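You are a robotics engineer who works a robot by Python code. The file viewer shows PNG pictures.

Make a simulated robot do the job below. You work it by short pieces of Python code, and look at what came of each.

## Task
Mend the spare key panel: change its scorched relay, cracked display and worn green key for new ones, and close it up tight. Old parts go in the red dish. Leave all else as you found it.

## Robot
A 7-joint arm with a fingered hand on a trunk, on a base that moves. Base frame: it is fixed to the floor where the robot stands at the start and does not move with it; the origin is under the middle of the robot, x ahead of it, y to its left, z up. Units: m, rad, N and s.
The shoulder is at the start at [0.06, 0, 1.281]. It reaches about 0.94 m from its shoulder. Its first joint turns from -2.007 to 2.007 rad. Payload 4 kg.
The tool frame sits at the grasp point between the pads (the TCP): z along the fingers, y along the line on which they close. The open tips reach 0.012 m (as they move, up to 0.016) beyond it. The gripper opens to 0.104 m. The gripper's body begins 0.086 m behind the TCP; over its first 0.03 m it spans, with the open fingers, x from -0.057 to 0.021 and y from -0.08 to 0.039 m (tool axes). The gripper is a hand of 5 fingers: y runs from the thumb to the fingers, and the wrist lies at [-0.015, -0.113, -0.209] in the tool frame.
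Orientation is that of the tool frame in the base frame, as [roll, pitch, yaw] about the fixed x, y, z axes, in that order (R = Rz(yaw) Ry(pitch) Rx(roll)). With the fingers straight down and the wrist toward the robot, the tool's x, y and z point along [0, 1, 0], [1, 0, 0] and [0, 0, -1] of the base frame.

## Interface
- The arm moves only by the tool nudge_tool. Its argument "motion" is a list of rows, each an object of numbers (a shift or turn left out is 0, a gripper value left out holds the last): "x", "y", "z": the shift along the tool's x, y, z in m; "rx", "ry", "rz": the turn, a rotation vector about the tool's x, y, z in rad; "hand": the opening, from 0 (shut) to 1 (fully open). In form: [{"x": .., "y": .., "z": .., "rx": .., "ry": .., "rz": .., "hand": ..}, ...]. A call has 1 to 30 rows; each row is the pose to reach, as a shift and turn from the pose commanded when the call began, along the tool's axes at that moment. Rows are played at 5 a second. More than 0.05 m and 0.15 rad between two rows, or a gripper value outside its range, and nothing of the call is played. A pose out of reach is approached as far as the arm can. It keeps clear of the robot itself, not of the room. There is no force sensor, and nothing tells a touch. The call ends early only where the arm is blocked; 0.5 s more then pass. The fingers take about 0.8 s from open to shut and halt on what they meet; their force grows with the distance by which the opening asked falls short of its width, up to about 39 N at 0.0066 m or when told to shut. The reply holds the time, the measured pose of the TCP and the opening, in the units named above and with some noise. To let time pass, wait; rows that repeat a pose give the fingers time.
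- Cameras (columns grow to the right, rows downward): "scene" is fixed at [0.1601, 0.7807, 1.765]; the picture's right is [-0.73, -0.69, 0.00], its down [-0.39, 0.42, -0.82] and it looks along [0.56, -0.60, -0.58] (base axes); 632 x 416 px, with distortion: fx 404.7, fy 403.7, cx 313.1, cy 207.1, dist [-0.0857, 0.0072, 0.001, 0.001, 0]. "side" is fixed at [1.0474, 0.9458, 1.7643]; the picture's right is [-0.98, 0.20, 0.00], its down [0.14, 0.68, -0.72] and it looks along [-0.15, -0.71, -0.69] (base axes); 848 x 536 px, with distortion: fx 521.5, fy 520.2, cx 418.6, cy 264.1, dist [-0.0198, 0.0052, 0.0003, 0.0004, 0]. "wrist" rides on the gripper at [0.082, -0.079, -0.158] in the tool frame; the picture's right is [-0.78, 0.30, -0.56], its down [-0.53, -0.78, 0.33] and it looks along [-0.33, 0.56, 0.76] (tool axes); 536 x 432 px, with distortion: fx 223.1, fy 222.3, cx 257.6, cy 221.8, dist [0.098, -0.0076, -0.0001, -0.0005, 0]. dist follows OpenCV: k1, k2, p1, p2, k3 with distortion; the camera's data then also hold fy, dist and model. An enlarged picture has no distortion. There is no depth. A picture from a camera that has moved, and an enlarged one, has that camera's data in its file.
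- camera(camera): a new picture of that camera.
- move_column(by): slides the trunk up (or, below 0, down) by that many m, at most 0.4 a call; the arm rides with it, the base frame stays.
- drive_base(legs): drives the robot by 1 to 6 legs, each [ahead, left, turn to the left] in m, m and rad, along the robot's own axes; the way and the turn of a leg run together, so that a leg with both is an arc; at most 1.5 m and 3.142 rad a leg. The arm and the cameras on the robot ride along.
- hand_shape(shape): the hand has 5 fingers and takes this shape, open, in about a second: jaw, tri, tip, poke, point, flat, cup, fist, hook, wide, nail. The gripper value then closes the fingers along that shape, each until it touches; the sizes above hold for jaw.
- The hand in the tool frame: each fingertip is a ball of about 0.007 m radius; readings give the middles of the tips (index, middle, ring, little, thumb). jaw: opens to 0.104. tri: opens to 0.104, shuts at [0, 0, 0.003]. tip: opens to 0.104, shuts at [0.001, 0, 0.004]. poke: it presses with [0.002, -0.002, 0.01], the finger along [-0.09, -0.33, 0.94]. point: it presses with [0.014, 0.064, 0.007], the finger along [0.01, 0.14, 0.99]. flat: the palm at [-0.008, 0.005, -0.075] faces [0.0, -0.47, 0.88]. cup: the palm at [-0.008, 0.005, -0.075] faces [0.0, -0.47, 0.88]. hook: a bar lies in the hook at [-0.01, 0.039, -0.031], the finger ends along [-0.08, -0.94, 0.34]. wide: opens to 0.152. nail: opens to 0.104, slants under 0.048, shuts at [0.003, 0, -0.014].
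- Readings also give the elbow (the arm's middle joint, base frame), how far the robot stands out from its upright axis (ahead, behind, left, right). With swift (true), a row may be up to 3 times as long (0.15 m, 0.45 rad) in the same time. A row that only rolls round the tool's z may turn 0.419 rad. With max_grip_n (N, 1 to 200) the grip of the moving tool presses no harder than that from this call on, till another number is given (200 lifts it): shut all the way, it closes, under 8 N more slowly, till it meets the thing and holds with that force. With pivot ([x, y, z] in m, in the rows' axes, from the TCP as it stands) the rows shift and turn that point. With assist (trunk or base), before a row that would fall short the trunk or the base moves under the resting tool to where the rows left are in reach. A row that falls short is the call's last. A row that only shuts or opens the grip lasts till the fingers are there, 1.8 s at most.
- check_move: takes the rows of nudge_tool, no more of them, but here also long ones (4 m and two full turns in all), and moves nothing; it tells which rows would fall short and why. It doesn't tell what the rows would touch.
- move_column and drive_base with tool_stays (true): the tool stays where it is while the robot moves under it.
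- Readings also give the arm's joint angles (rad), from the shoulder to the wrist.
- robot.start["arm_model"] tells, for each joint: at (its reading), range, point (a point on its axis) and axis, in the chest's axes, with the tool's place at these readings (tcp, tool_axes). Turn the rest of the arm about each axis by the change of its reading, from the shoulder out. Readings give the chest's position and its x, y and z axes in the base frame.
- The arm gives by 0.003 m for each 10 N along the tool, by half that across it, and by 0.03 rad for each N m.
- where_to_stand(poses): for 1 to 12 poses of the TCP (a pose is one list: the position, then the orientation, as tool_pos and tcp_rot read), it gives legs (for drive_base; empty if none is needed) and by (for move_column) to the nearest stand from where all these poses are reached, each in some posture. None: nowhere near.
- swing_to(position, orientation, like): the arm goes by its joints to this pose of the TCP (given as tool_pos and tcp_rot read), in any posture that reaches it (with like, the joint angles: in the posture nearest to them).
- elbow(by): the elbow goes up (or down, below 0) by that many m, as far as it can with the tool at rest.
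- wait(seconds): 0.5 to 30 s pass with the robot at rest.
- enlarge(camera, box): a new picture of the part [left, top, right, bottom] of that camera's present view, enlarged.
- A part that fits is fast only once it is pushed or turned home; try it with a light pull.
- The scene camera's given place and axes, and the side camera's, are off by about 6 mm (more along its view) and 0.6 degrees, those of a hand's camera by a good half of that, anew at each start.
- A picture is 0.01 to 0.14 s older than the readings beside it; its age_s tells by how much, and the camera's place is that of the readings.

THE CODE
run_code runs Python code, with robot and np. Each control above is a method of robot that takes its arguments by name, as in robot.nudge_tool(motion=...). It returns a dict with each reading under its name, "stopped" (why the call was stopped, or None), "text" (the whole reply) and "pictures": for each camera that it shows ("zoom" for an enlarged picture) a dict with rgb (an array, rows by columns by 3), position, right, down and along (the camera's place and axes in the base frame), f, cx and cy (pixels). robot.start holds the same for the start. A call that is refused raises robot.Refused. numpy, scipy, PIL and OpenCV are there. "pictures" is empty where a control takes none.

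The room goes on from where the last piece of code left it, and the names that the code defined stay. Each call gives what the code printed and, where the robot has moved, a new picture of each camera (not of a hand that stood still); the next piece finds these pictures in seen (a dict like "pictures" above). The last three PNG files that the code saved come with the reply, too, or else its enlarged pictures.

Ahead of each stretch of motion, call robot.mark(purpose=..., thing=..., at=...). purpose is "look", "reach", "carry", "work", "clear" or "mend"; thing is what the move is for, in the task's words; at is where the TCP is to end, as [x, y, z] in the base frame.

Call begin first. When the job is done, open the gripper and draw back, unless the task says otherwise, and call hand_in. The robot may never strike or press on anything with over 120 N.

Request:
begin()

```text
The code runs in /workdir/runs/start0.
clock: 0.0
tool_pos: [0.3036, -0.1821, 1.2415]
tcp_rot: [3.141, 0.001, 1.57]
finger_gap: 0.1038
shape: jaw
fingertips: [[0.0067, 0.0588, 0.0026], [-0.0109, 0.0597, 0.0039], [-0.0279, 0.059, -0.0002], [-0.0423, 0.0572, -0.0183], [0.0001, -0.0595, 0.0009]]
joint angles: [0.887, -0.197, -0.087, 2.283, 0.735, 0.805, -1.429]
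elbow: [0.0169, 0.0531, 1.6264]
trunk travel left (down, up): [-0.861, 0.129]
robot x, y, heading: [0.0042, 0.0018, -0.0]
stands out: [0.381, 0.276, 0.276, 0.276]
chest position: [0.0003, 0.0005, 1.2811]
chest axes: [[1.0, 0.0, -0.0002], [0.0, 1.0, -0.0004], [0.0002, 0.0004, 1.0]]
at 0 s; pictures: scene, wrist, side
```

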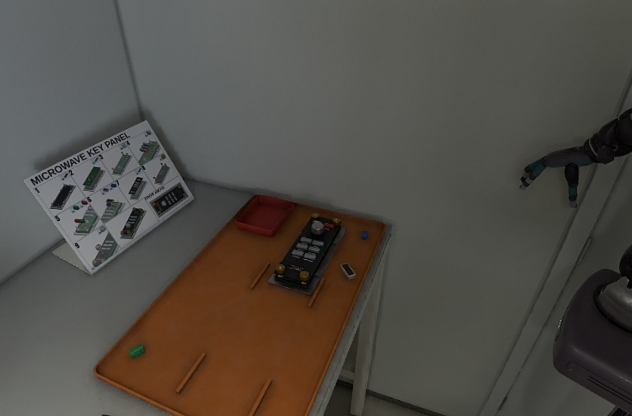

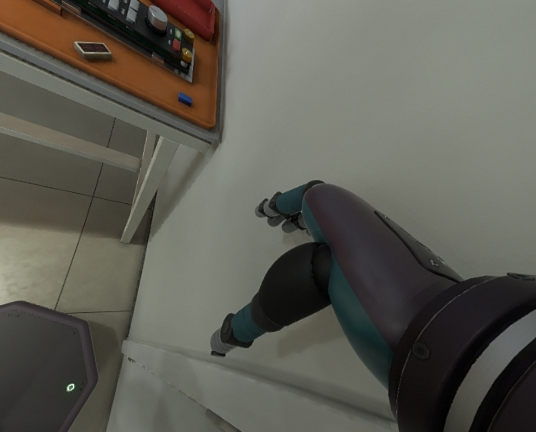

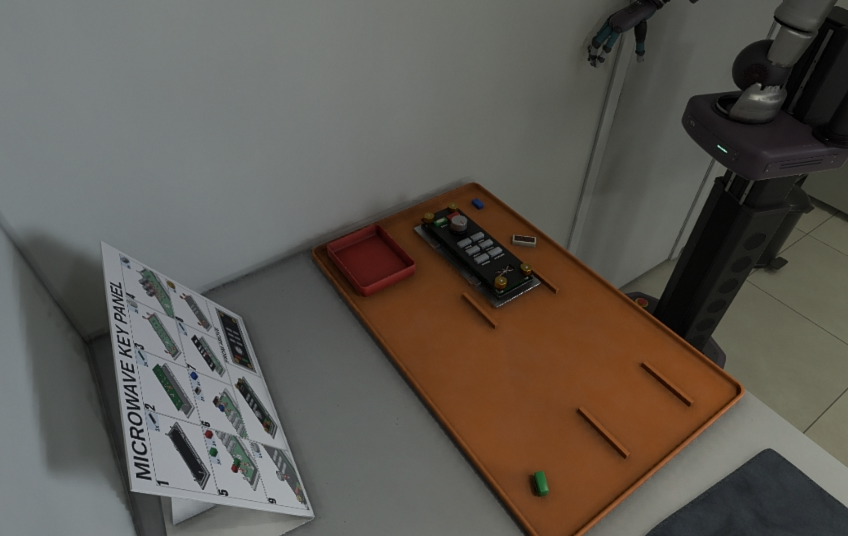

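```python
from PIL import Image
import cv2, json
def save(p,name): Image.fromarray(p['rgb']).save(name)
r=robot.enlarge(camera='scene',box=[20,110,200,280]); save(r['pictures']['zoom'],'a.png'); print(r['text']); print(r['pictures']['zoom']['rgb'].shape)
r=robot.enlarge(camera='scene',box=[250,195,380,315]); save(r['pictures']['zoom'],'b.png')
r=robot.enlarge(camera='side',box=[400,190,570,320]); save(r['pictures']['zoom'],'c.png')
print({k:v for k,v in r['pictures']['zoom'].items() if k!='rgb'})
print(robot.start.keys()); print(robot.start['arm_model'])
```

```text
2.30 times; it has an f, cx and cy of its own
(415, 632, 3)
{'position': array([1.0474, 0.9458, 1.7643]), 'right': array([-0.979 ,  0.2036,  0.    ]), 'down': array([ 0.1407,  0.6766, -0.7228]), 'along': array([-0.1472, -0.7077, -0.691 ]), 'f': 2156.5, 'cx': 148.9, 'cy': 307.5, 'age_s': 0.044}
dict_keys(['stopped', 'text', 'clock', 'tool_pos', 'tcp_rot', 'finger_gap', 'shape', 'fingertips', 'joint angles', 'elbow', 'trunk travel left (down, up)', 'robot x, y, heading', 'stands out', 'chest position', 'chest axes', 'pictures', 'arm_model'])
{'at': [0.88593, -0.19775, -0.08692, 2.28341, 0.73478, 0.8046, -1.43012], 'range': [[-1.95477, 1.95477], [-0.31416, 2.70526], [-2.56563, 2.56563], [0.03491, 2.6529], [-2.86234, 2.86234], [-2.00713, 2.00713], [-3.00197, 3.00197]], 'point': [[0.0597, -0.0004, -0.0999], [0.0597, -0.0005, 0.0001], [0.0466, 0.0155, 0.1031], [0.0161, 0.0527, 0.3433], [0.0719, -0.0272, 0.2881], [0.1904, -0.197, 0.1707], [0.2326, -0.197, 0.1148]], 'axis': [[0.0002, 0.0004, -1.0], [0.7745, 0.6326, 0.0004], [-0.1245, 0.1518, 0.9805], [0.8254, 0.5643, 0.0175], [0.498, -0.7133, -0.4931], [0.7906, 0.1399, 0.5961], [0.602, 0.0003, -0.7985]], 'slides': [False, False, False, False, False, False, False], 'tcp':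 [0.3039, -0.1819, -0.0385], 'tool_axes': [[0.0001, 1.0, 0.0004], [1.0, -0.0001, 0.0002], [0.0002, 0.0004, -1.0]]}
at 0 s; pictures: a.png, b.png, c.png
```

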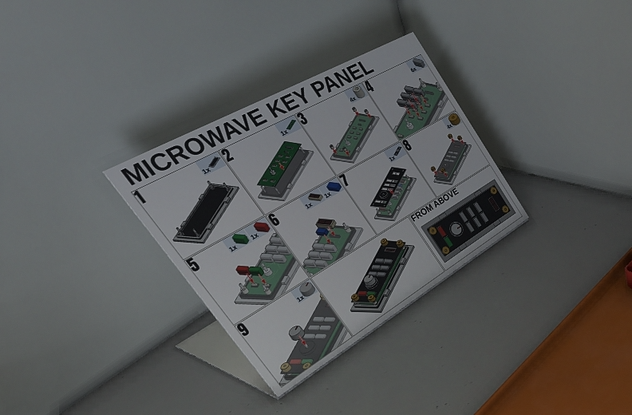

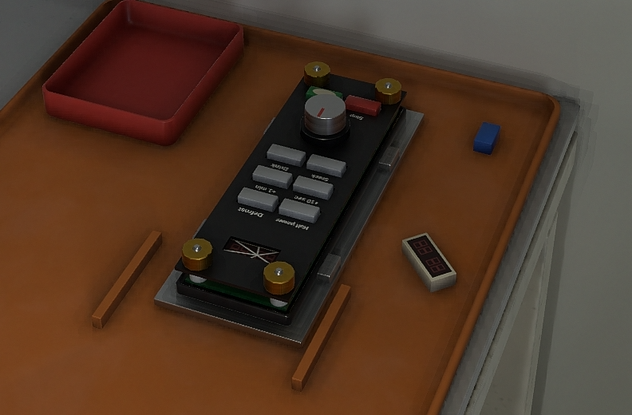

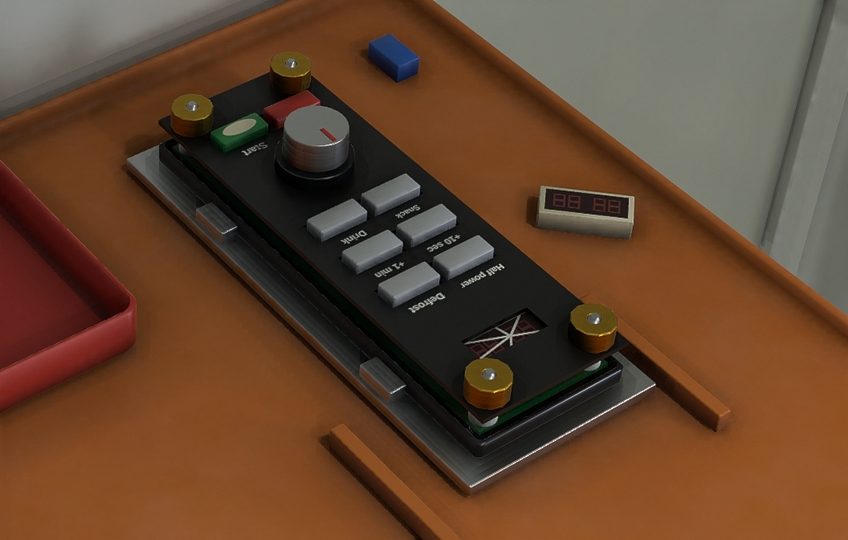

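```python
def zoom(cam,box,name=None,up=1):
    r=robot.enlarge(camera=cam,box=box); p=r['pictures']['zoom']
    if name:
        im=Image.fromarray(p['rgb'])
        if up!=1: im=im.resize((int(im.width*up),int(im.height*up)),Image.LANCZOS)
        im.save(name)
    return p
zoom('scene',[25,150,125,220],'a.png',2)
zoom('scene',[90,115,190,185],'b.png',2)
zoom('scene',[50,185,150,275],'c.png',2)
```

```text
at 0 s; pictures: a.png, b.png, c.png
```

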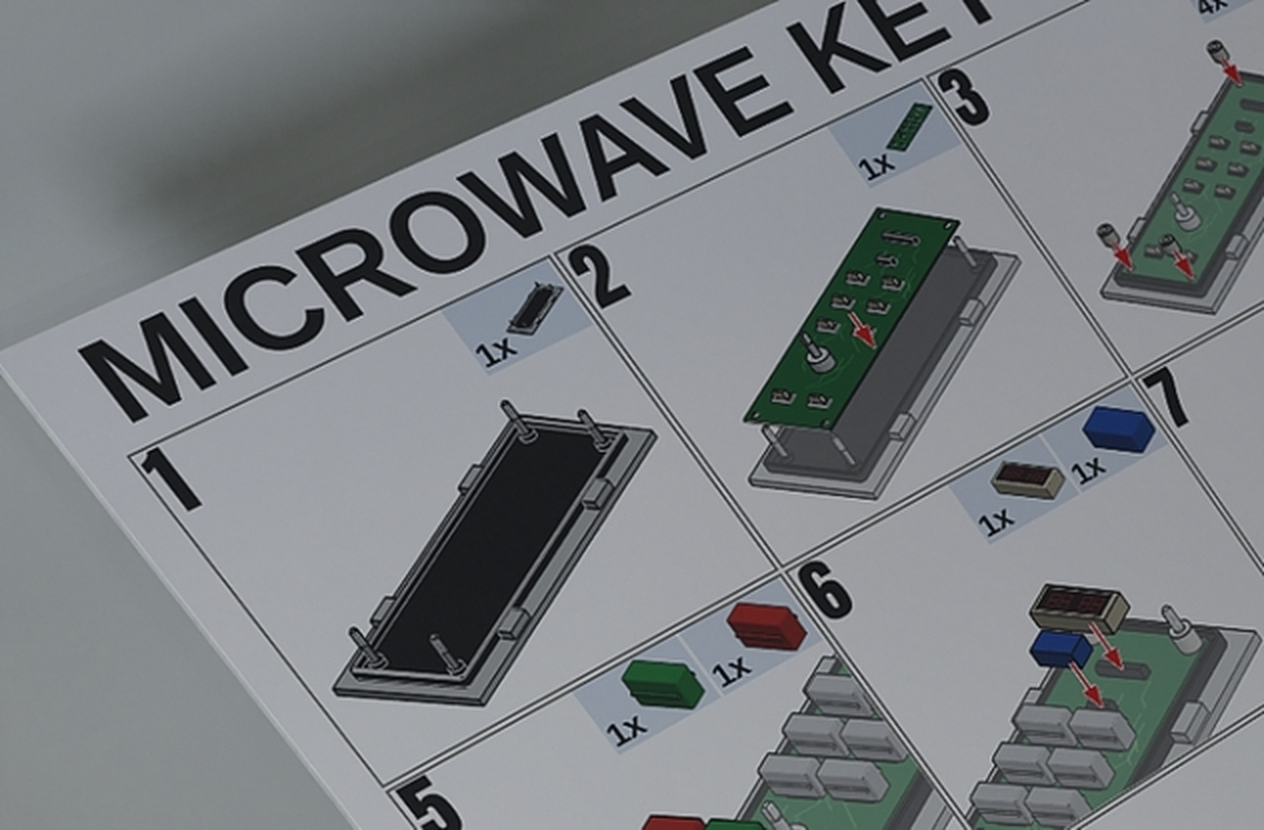

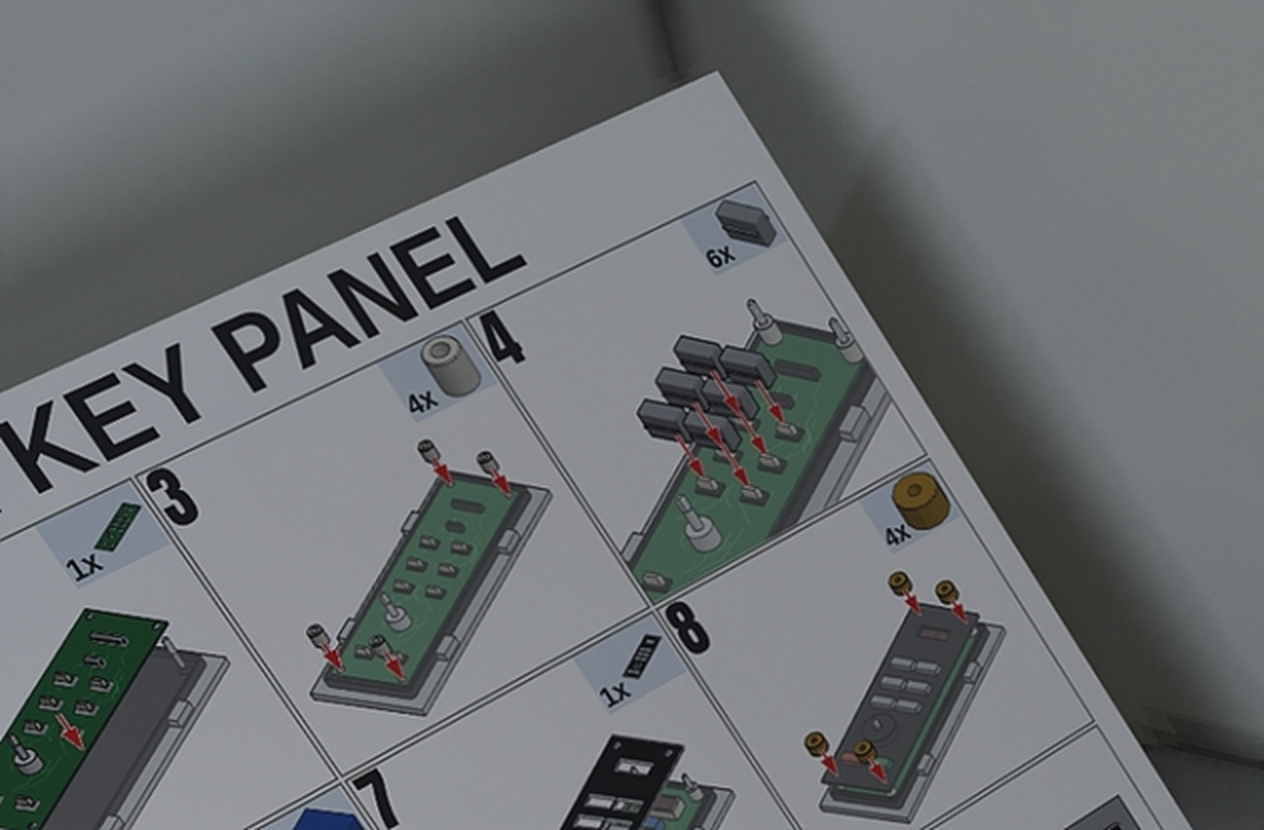

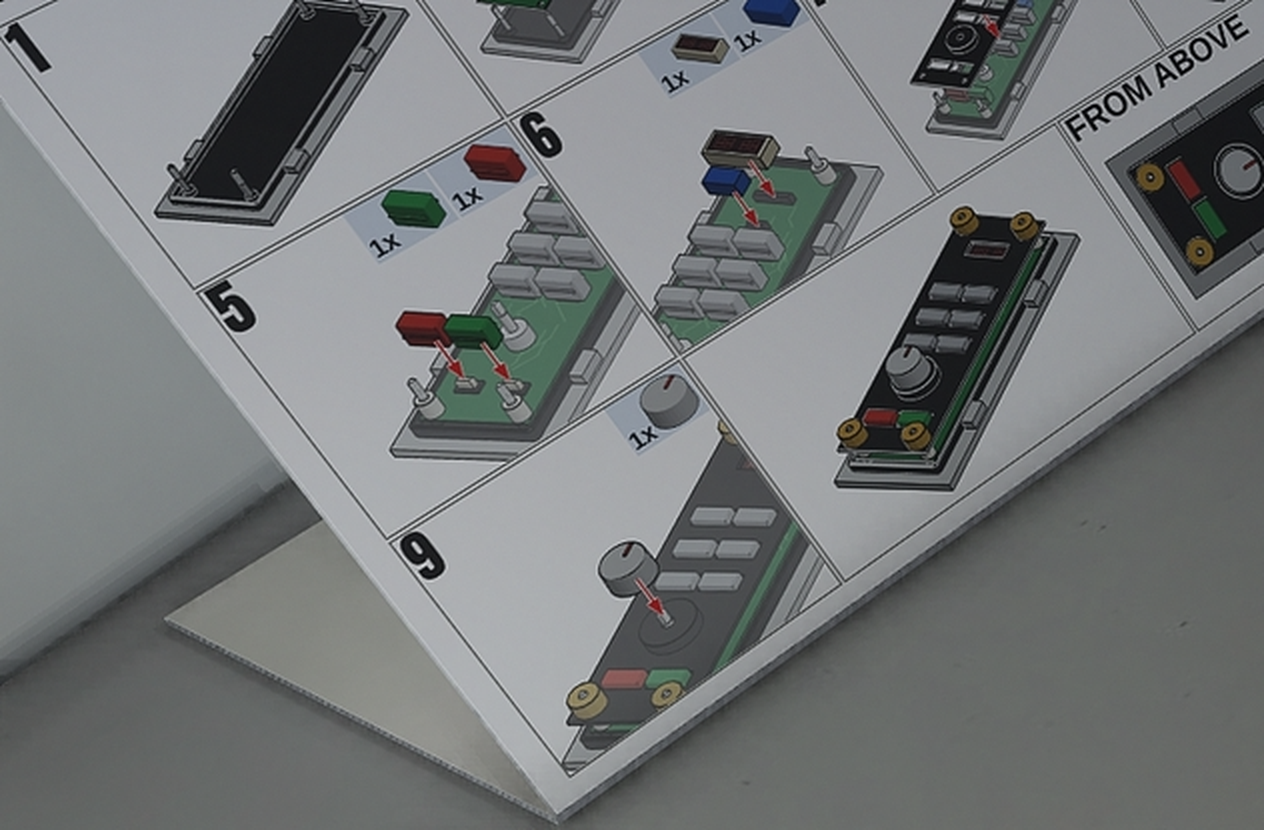

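```python
for n,b in zip('abc',[[100,240,260,380],[120,350,290,500],[190,380,330,530]]):
    p=zoom('side',b); Image.fromarray(p['rgb']).rotate(-90,expand=True).resize((804,1272)).save(n+'.png')
```

```text
at 0 s; pictures: a.png, b.png, c.png
```

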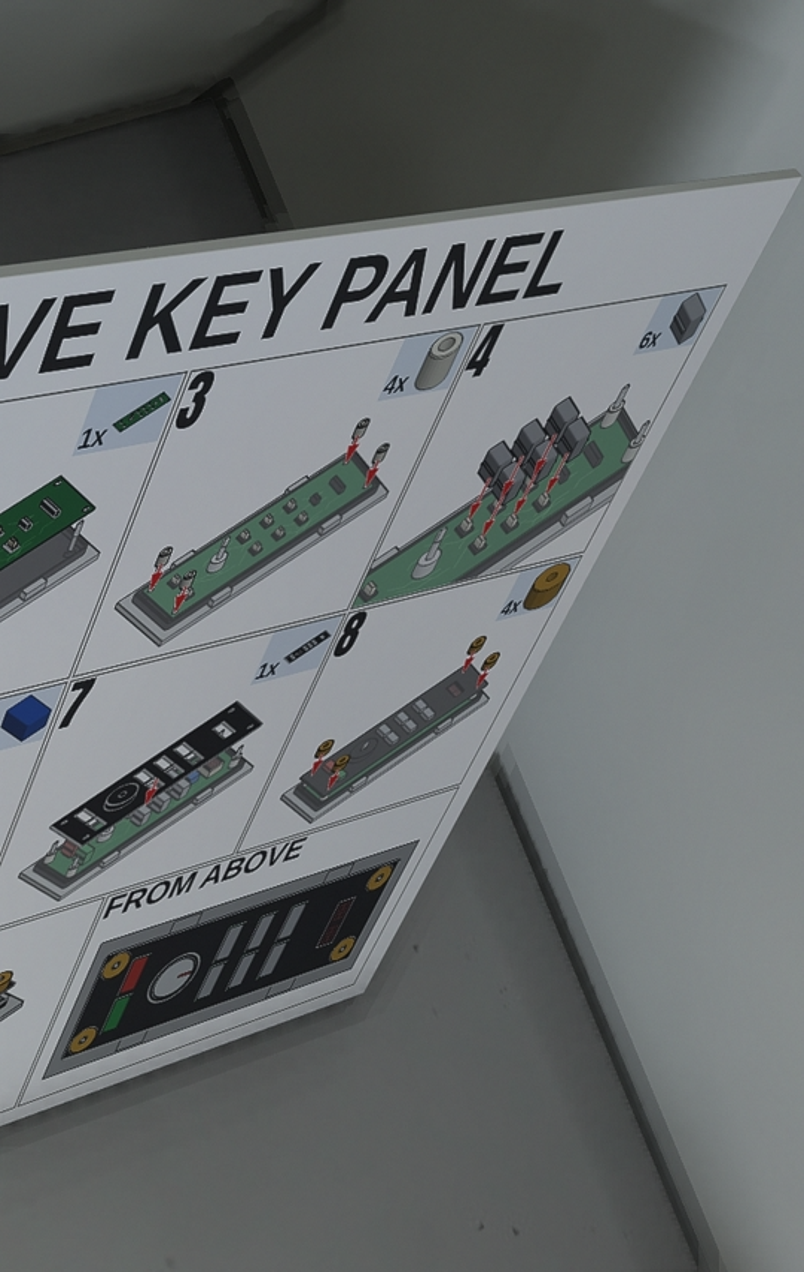

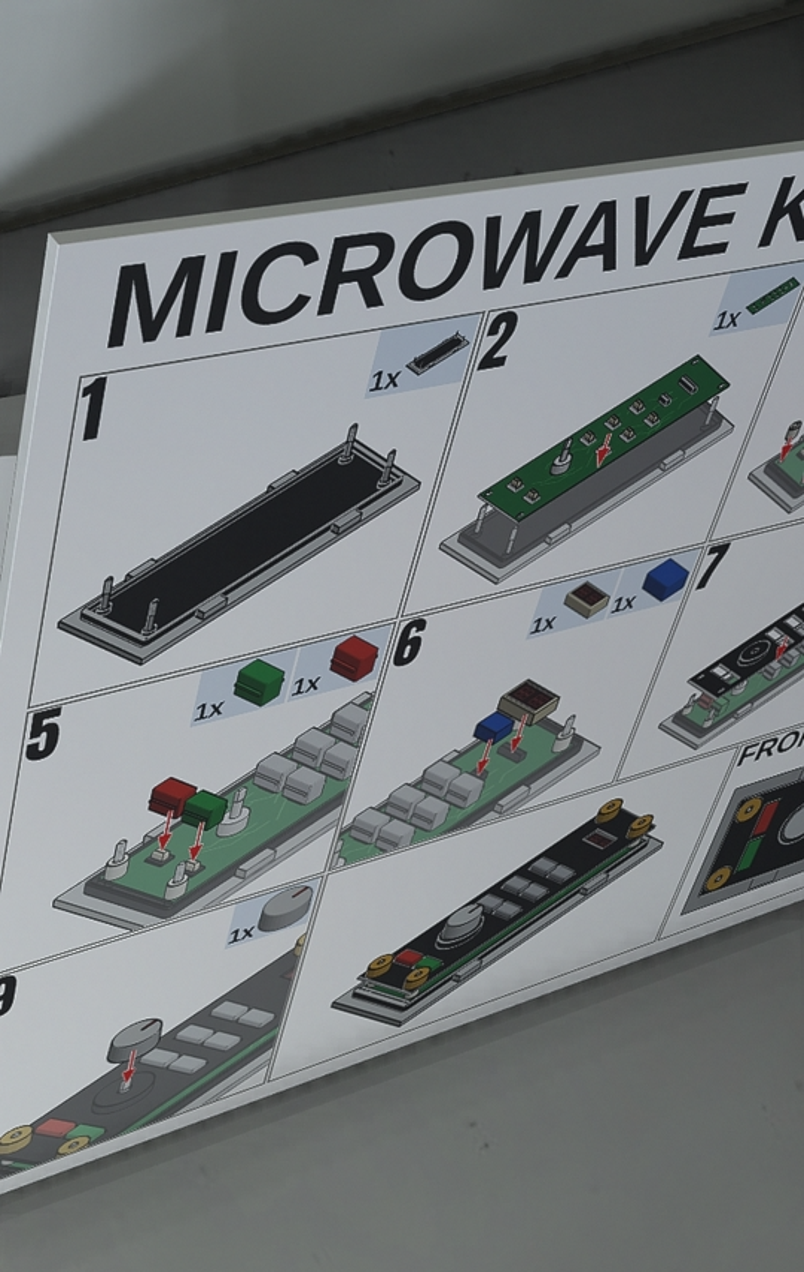

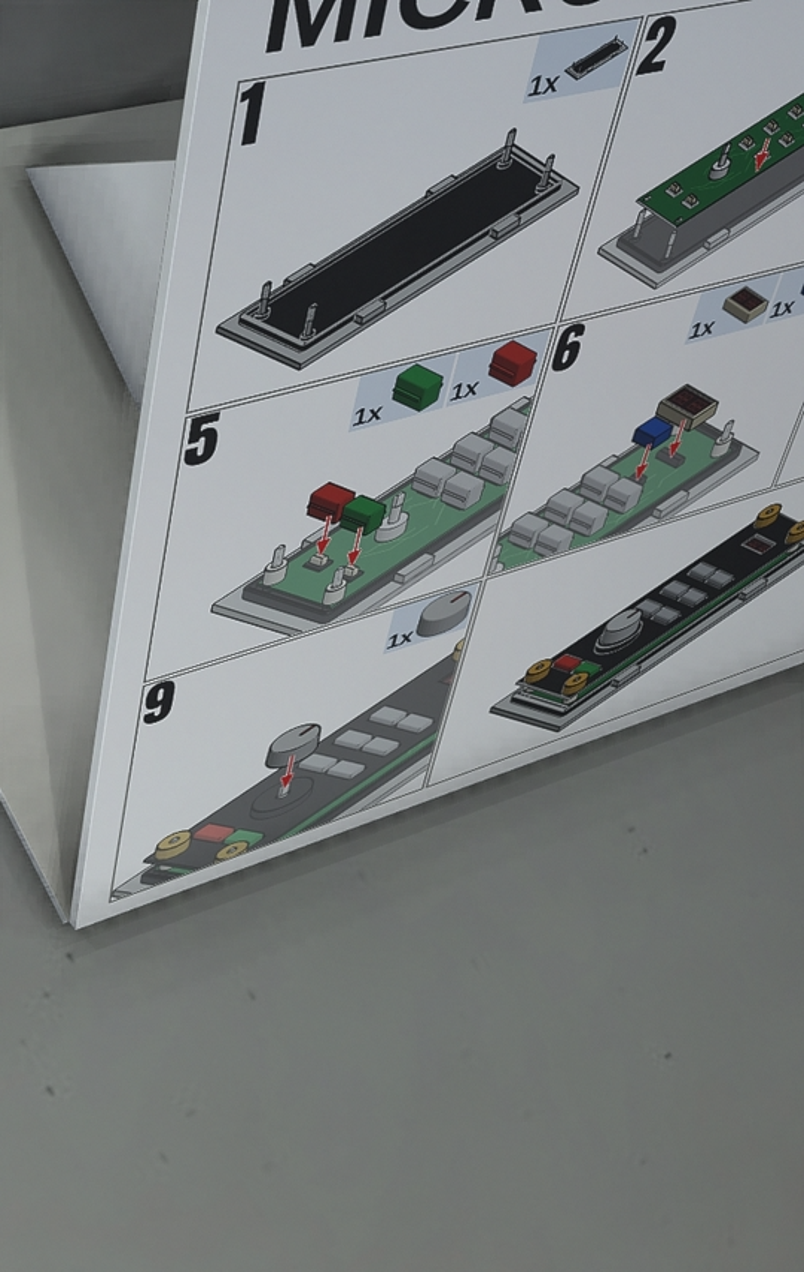

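```python
Z={}
Z['s1']=zoom('side',[405,195,546,284],'a.png',1.5)
Z['s2']=zoom('side',[440,225,581,314],'b.png',1.5)
Z['c1']=zoom('scene',[258,205,378,300],'c.png',2)
for k in Z: print(k,{a:b for a,b in Z[k].items() if a!='rgb'},Z[k]['rgb'].shape)
print({a:b for a,b in robot.start['pictures']['wrist'].items() if a!='rgb'})
```

```text
s1 {'position': array([1.0474, 0.9458, 1.7643]), 'right': array([-0.979 ,  0.2036,  0.    ]), 'down': array([ 0.1407,  0.6766, -0.7228]), 'along': array([-0.1472, -0.7077, -0.691 ]), 'f': 3132.2, 'cx': 81.5, 'cy': 418.0, 'age_s': 0.044} (540, 848, 3)
s2 {'position': array([1.0474, 0.9458, 1.7643]), 'right': array([-0.979 ,  0.2036,  0.    ]), 'down': array([ 0.1407,  0.6766, -0.7228]), 'along': array([-0.1472, -0.7077, -0.691 ]), 'f': 3130.4, 'cx': -128.4, 'cy': 237.1, 'age_s': 0.044} (540, 848, 3)
c1 {'position': array([0.1601, 0.7807, 1.765 ]), 'right': array([-0.728 , -0.6855,  0.    ]), 'down': array([-0.3949,  0.4194, -0.8174]), 'along': array([ 0.5603, -0.5951, -0.5761]), 'f': 1753.2, 'cx': 294.7, 'cy': 9.1, 'age_s': 0.039} (415, 632, 3)
{'position': array([ 0.2243, -0.1002,  1.4011]), 'right': array([ 0.295 , -0.7765,  0.5568]), 'down': array([-0.7771, -0.5341, -0.3331]), 'along': array([ 0.5561, -0.3344, -0.761 ]), 'f': 223.1, 'cx': 257.6, 'cy': 221.8, 'fy': 222.3, 'dist': array([ 0.098 , -0.0076, -0.0001, -0.0005,  0.    ]), 'model': 'radial', 'age_s': 0.045}
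at 0 s; pictures: a.png, b.png, c.png
```

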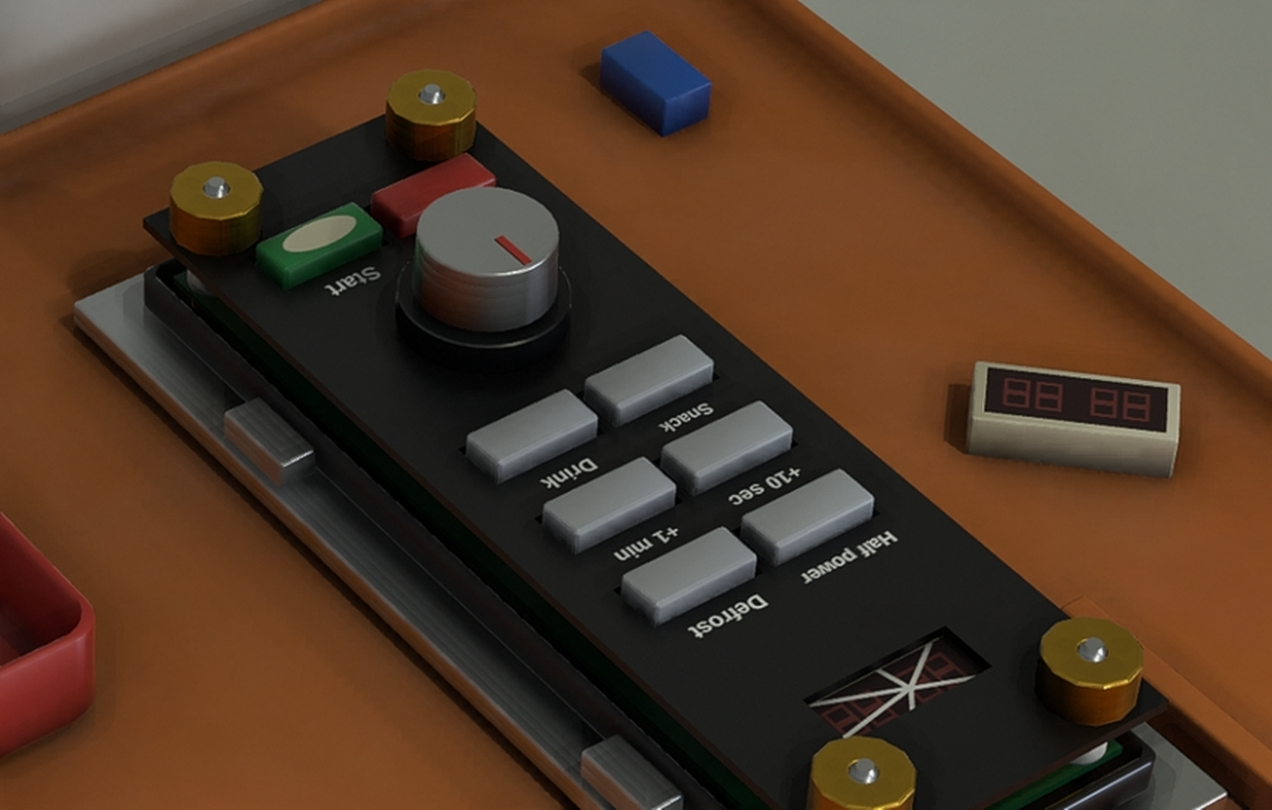

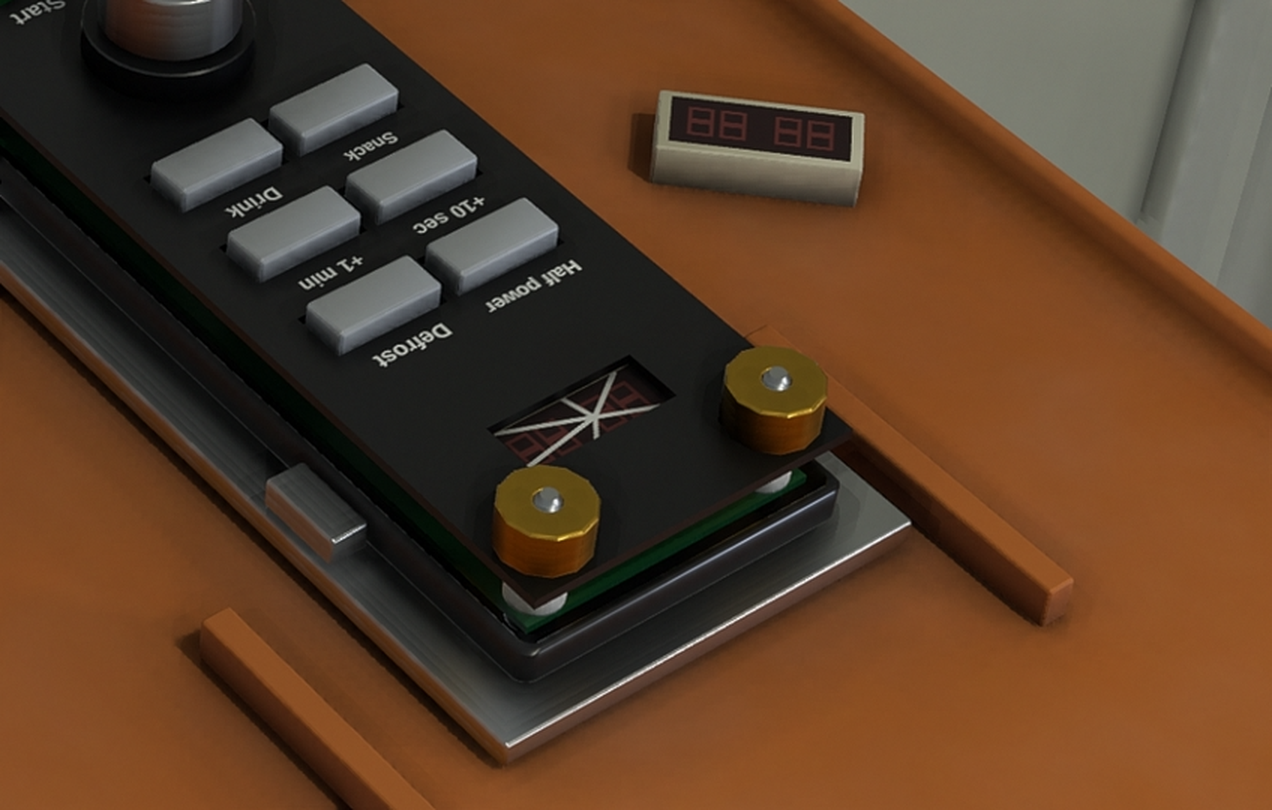

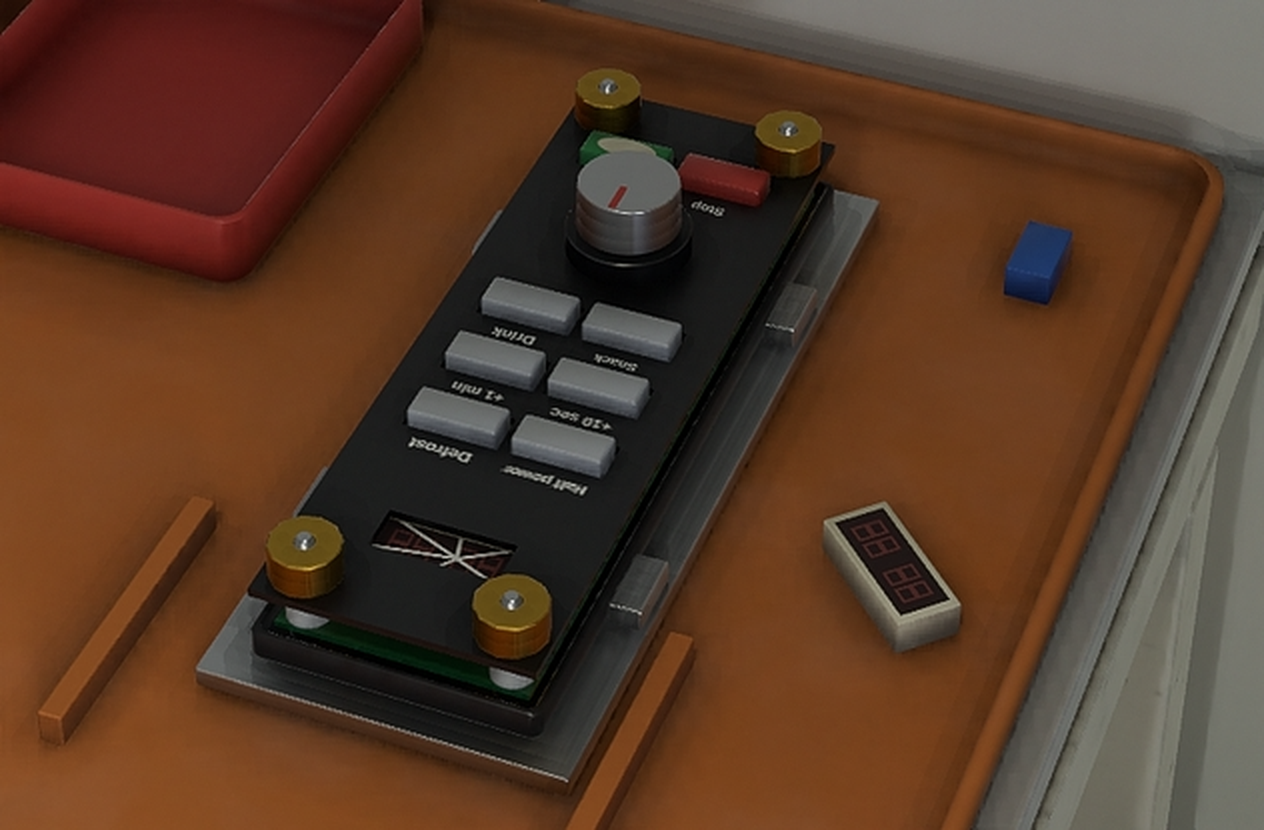

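```python
def ray(p,u,v,up=1):
    u=(u+0.5)/up-0.5; v=(v+0.5)/up-0.5
    if 'dist' in p and p.get('dist') is not None:
        K=np.array([[p['f'],0,p['cx']],[0,p['fy'],p['cy']],[0,0,1]])
        x,y=cv2.undistortPoints(np.array([[[u,v]]],float),K,np.array(p['dist']))[0,0]
    else:
        x=(u-p['cx'])/p['f']; y=(v-p['cy'])/p['f']
    d=np.array(p['along'])+x*np.array(p['right'])+y*np.array(p['down'])
    return np.array(p['position'],float),d/np.linalg.norm(d)
def tri(rays):
    A=np.zeros((3,3));b=np.zeros(3)
    for o,d in rays:
        M=np.eye(3)-np.outer(d,d);A+=M;b+=M@o
    X=np.linalg.solve(A,b)
    return X,[float(np.linalg.norm(np.cross(X-o,d))) for o,d in rays]
def onz(r,z):
    o,d=r; return o+d*(z-o[2])/d[2]
np.set_printoptions(precision=4,suppress=True,linewidth=160)
pts={'A(green)':(('s1',215,185),(607,85)),'B(red)':(('s1',431,92),(788,127)),'C':(('s2',547,497),(304,539)),'D':(('s2',776,376),(511,599)),'knob':(('s1',487,232),(629,182)),
'basecC':(('s2',507,746),(197,668)),'basecD':(('s2',910,522),(567,779)),'plC':(('s2',535,600),(248,592)),'plD':(('s2',853,430),(546,668)),
'rail1':(('s2',1060,588),(0,0)),'relay':(('s1',655,65),(1038,250)),'disp':(('s1',1076,397),(892,563))}
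for k,(a,b) in pts.items():
    if b==(0,0): continue
    print(k,*tri([ray(Z[a[0]],a[1],a[2],1.5),ray(Z['c1'],*b,2)]))
Z['w0']=zoom('wrist',[60,0,230,130],'a.png',2)
Z['s3']=zoom('side',[500,340,760,520],'b.png',1.5)
Z['c3']=zoom('scene',[90,300,300,416],'c.png',2)
```

```text
A(green) [0.8376 0.0516 1.0366] [0.0014063679935900737, 0.0014063679935899616]
B(red) [0.7756 0.0261 1.0365] [0.0017090657498034644, 0.0017090657498034043]
C [0.7454 0.2819 1.0392] [0.002046837593256345, 0.0020468375932560785]
D [0.6836 0.2567 1.0389] [0.002634682185015943, 0.0026346821850158483]
knob [0.7817 0.1007 1.0511] [0.001525279783529413, 0.0015252797835294092]
basecC [0.7606 0.3144 0.9983] [0.0016654101883911896, 0.0016654101883911677]
basecD [0.6498 0.2688 0.9977] [0.002530494906481354, 0.0025304949064814397]
plC [0.752  0.299  1.0256] [0.0023754330358600035, 0.0023754330358599887]
plD [0.6656 0.2616 1.025 ] [0.0012532182038212233, 0.0012532182038214803]
relay [ 0.6992 -0.0209  0.9977] [0.0026514126653154856, 0.0026514126653155116]
disp [0.6369 0.1352 0.9999] [0.0034545625096022146, 0.003454562509601901]
at 0 s; pictures: a.png, b.png, c.png
```

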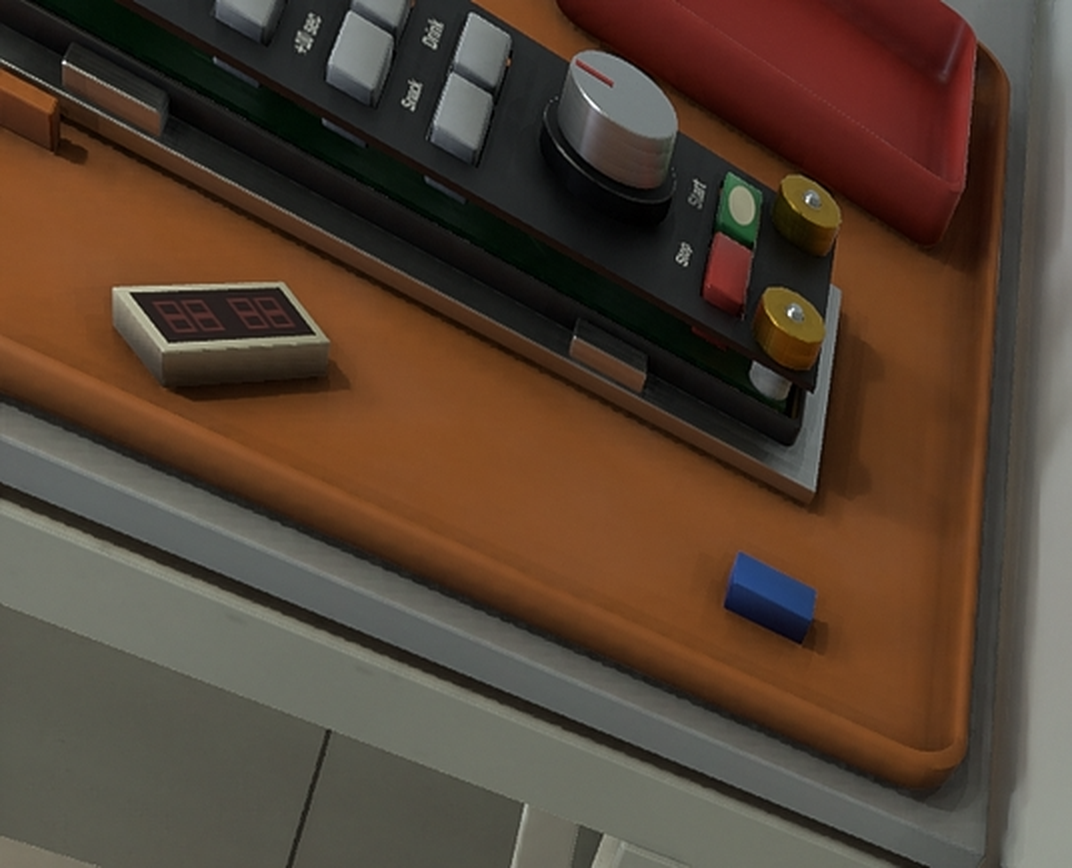

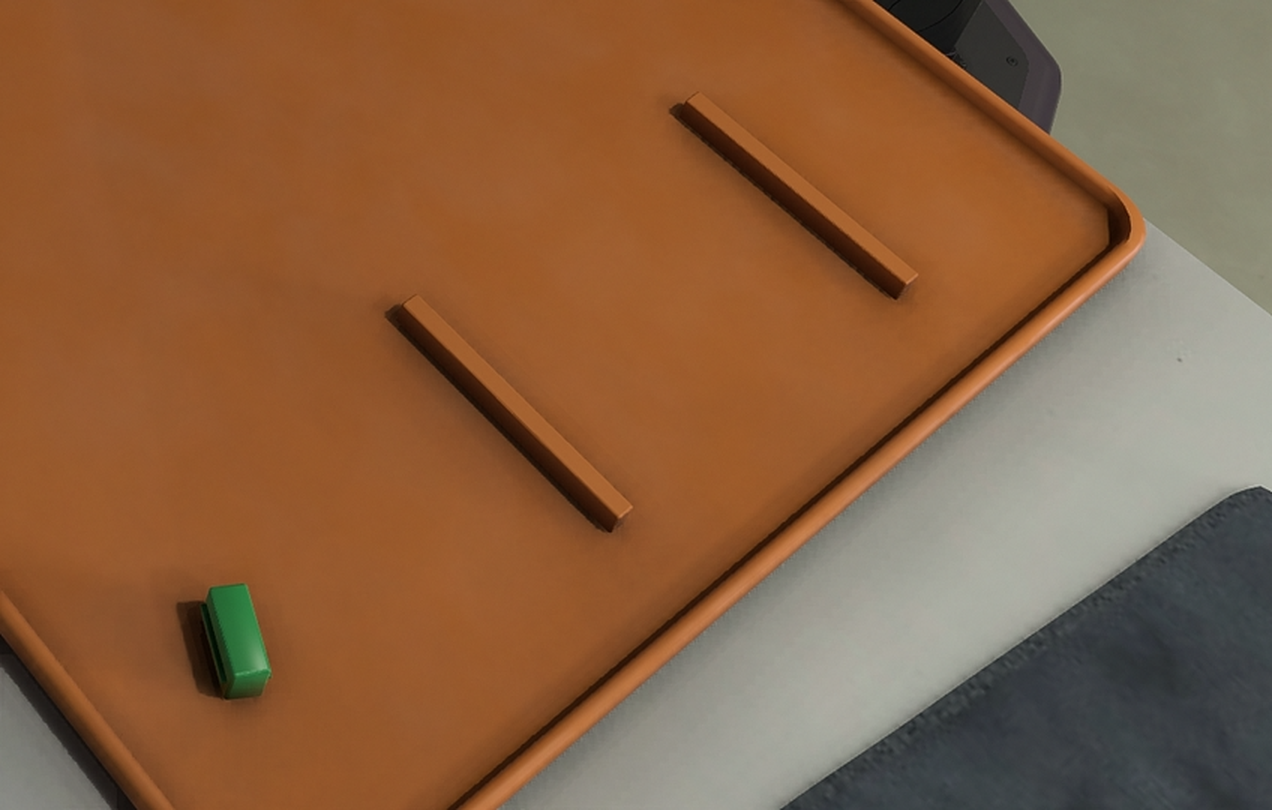

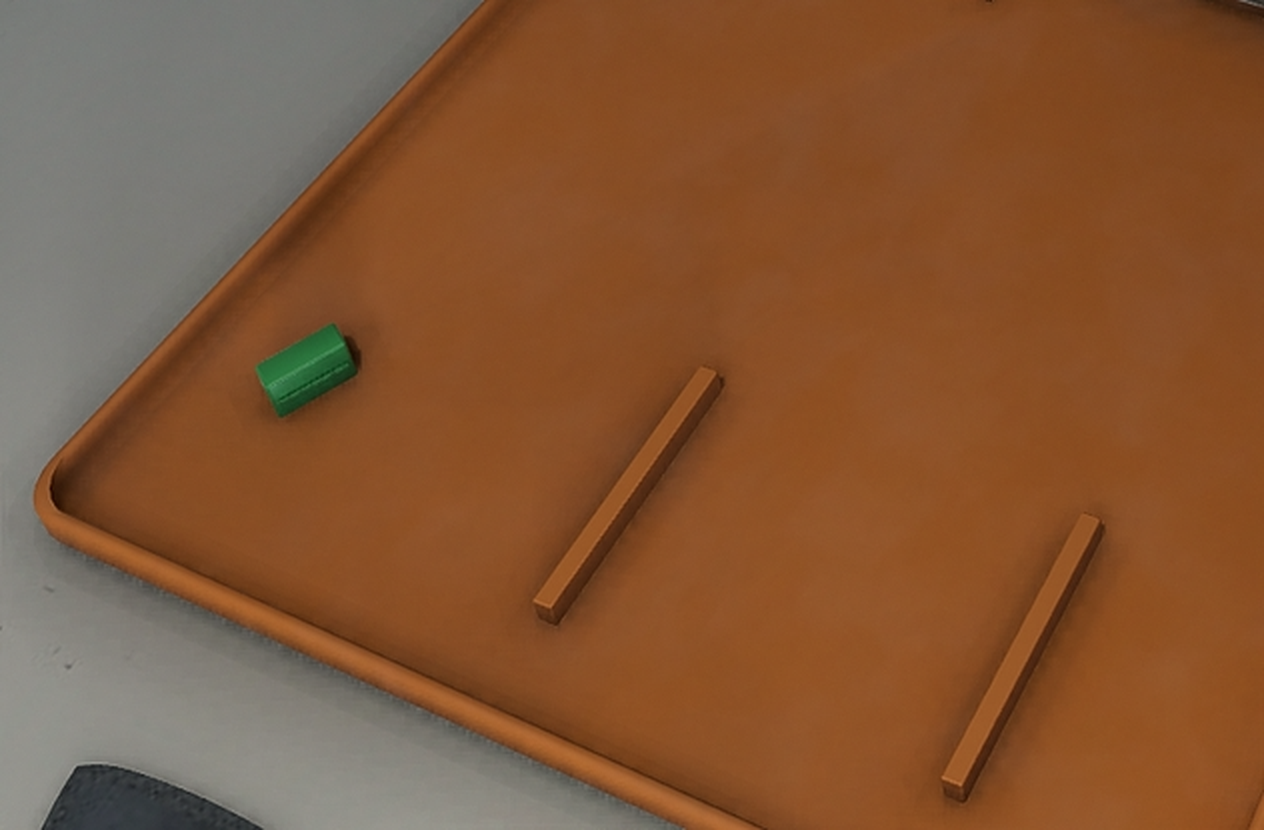

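```python
def proj(p,X):
    X=np.asarray(X,float); d=X-np.array(p['position'])
    z=d@np.array(p['along']); x=d@np.array(p['right'])/z; y=d@np.array(p['down'])/z
    if p.get('dist') is not None:
        k1,k2,p1,p2,k3=p['dist']; r2=x*x+y*y; f=1+k1*r2+k2*r2*r2
        x,y=x*f+2*p1*x*y+p2*(r2+2*x*x), y*f+p1*(r2+2*y*y)+2*p2*x*y
        return np.stack([p['f']*x+p['cx'],p['fy']*y+p['cy']],-1)
    return np.stack([p['f']*x+p['cx'],p['f']*y+p['cy']],-1)
from PIL import ImageDraw
def topdown(p,z,xr,yr,res,grid=0.05):
    # image: up=+x, left=+y
    xs=np.arange(xr[1],xr[0],-res); ys=np.arange(yr[1],yr[0],-res)
    X,Y=np.meshgrid(xs,ys,indexing='ij'); P=np.stack([X,Y,np.full_like(X,z)],-1)
    uv=proj(p,P).astype(np.float32)
    im=Image.fromarray(cv2.remap(p['rgb'],uv[...,0],uv[...,1],cv2.INTER_CUBIC)); d=ImageDraw.Draw(im,'RGBA')
    if grid:
        for x in np.arange(np.ceil(xr[0]/grid)*grid,xr[1],grid):
            v=(xr[1]-x)/res; d.line([(0,v),(im.width,v)],fill=(255,255,255,60)); d.text((2,v),'%.3f'%x,fill=(255,255,0))
        for y in np.arange(np.ceil(yr[0]/grid)*grid,yr[1],grid):
            u=(yr[1]-y)/res; d.line([(u,0),(u,im.height)],fill=(255,255,255,60)); d.text((u,2),'%.3f'%y,fill=(255,255,0))
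    return im
Z['sw']=zoom('side',[300,170,770,536])
topdown(Z['sw'],0.99,(0.35,1.15),(-0.15,0.95),0.001).save('a.png')
Z['cw']=zoom('scene',[80,180,400,416])
topdown(Z['cw'],0.99,(0.35,1.15),(-0.15,0.95),0.001).save('b.png')
pts={'r1':((697,98),(1090,519)),'r1e':((907,277),(955,783)),'r2':((412,301),(708,373)),'r2e':((622,513),(546,604)),'key':((238,628),(298,352))}
for k,(a,b) in pts.items(): print(k,*tri([ray(Z['s3'],*a,1.5),ray(Z['c3'],*b,2)]))
print('w',*tri([ray(Z['s1'],215,185,1.5),ray(Z['c1'],607,85,2),ray(Z['w0'],814,199,2)]))
print('w',*tri([ray(Z['s1'],431,92,1.5),ray(Z['c1'],788,127,2),ray(Z['w0'],796,313,2)]))
```

```text
r1 [0.5454 0.4983 1.0039] [0.0038806284572620504, 0.0038806284572620465]
r1e [0.5089 0.5884 1.0027] [0.004880498804370746, 0.004880498804370849]
r2 [0.6946 0.5586 1.0038] [0.0028797355797599133, 0.002879735579760045]
r2e [0.6582 0.6493 1.0033] [0.002689376576347074, 0.002689376576346929]
key [0.8061 0.6632 1.0146] [0.001700053913951611, 0.0017000539139517155]
w [0.8326 0.0646 1.0427] [0.00900489798689419, 0.0048489059209779915, 0.009963033223670767]
w [0.771  0.0398 1.0431] [0.009466970695524827, 0.004780299385588407, 0.010015762999696523]
at 0 s; pictures: a.png, b.png
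```

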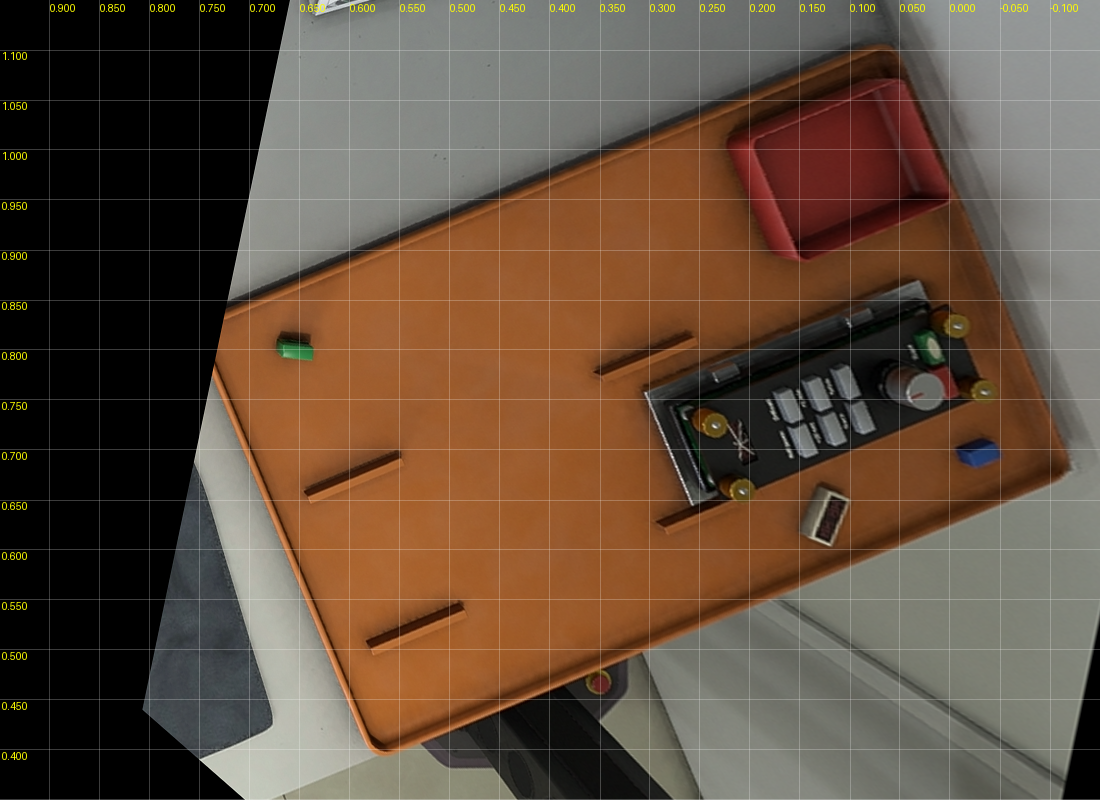

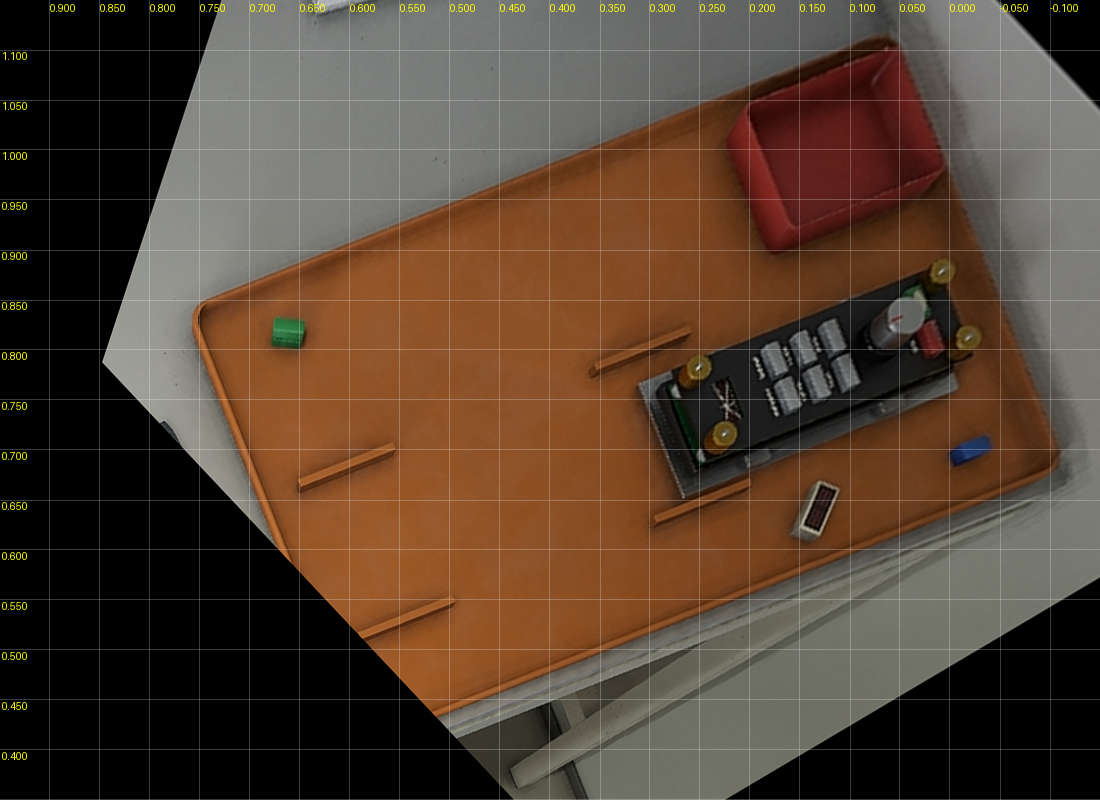

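```python
for i in range(5):
    r=robot.camera(camera='wrist'); p=r['pictures']['wrist']
    print(p['position'],p['along'],p['right'], r.get('tool_pos'))
print(r.keys()); print(r['text'])
zoom('side',[290,130,560,300],'a.png',1.5)
zoom('scene',[170,150,420,330],'b.png',2)
zoom('side',[560,0,848,380],'c.png',1.5)
```

```text
[ 0.2243 -0.1002  1.4011] [ 0.5561 -0.3344 -0.761 ] [ 0.295  -0.7765  0.5568] None
[ 0.2243 -0.1002  1.4011] [ 0.5561 -0.3344 -0.761 ] [ 0.295  -0.7765  0.5568] None
[ 0.2243 -0.1002  1.4011] [ 0.5561 -0.3344 -0.761 ] [ 0.295  -0.7765  0.5568] None
[ 0.2243 -0.1002  1.4011] [ 0.5561 -0.3344 -0.761 ] [ 0.295  -0.7765  0.5568] None
[ 0.2243 -0.1002  1.4011] [ 0.5561 -0.3344 -0.761 ] [ 0.295  -0.7765  0.5568] None
dict_keys(['stopped', 'text', 'taken', 'pictures'])
taken
at 0 s; pictures: a.png, b.png, c.png
```

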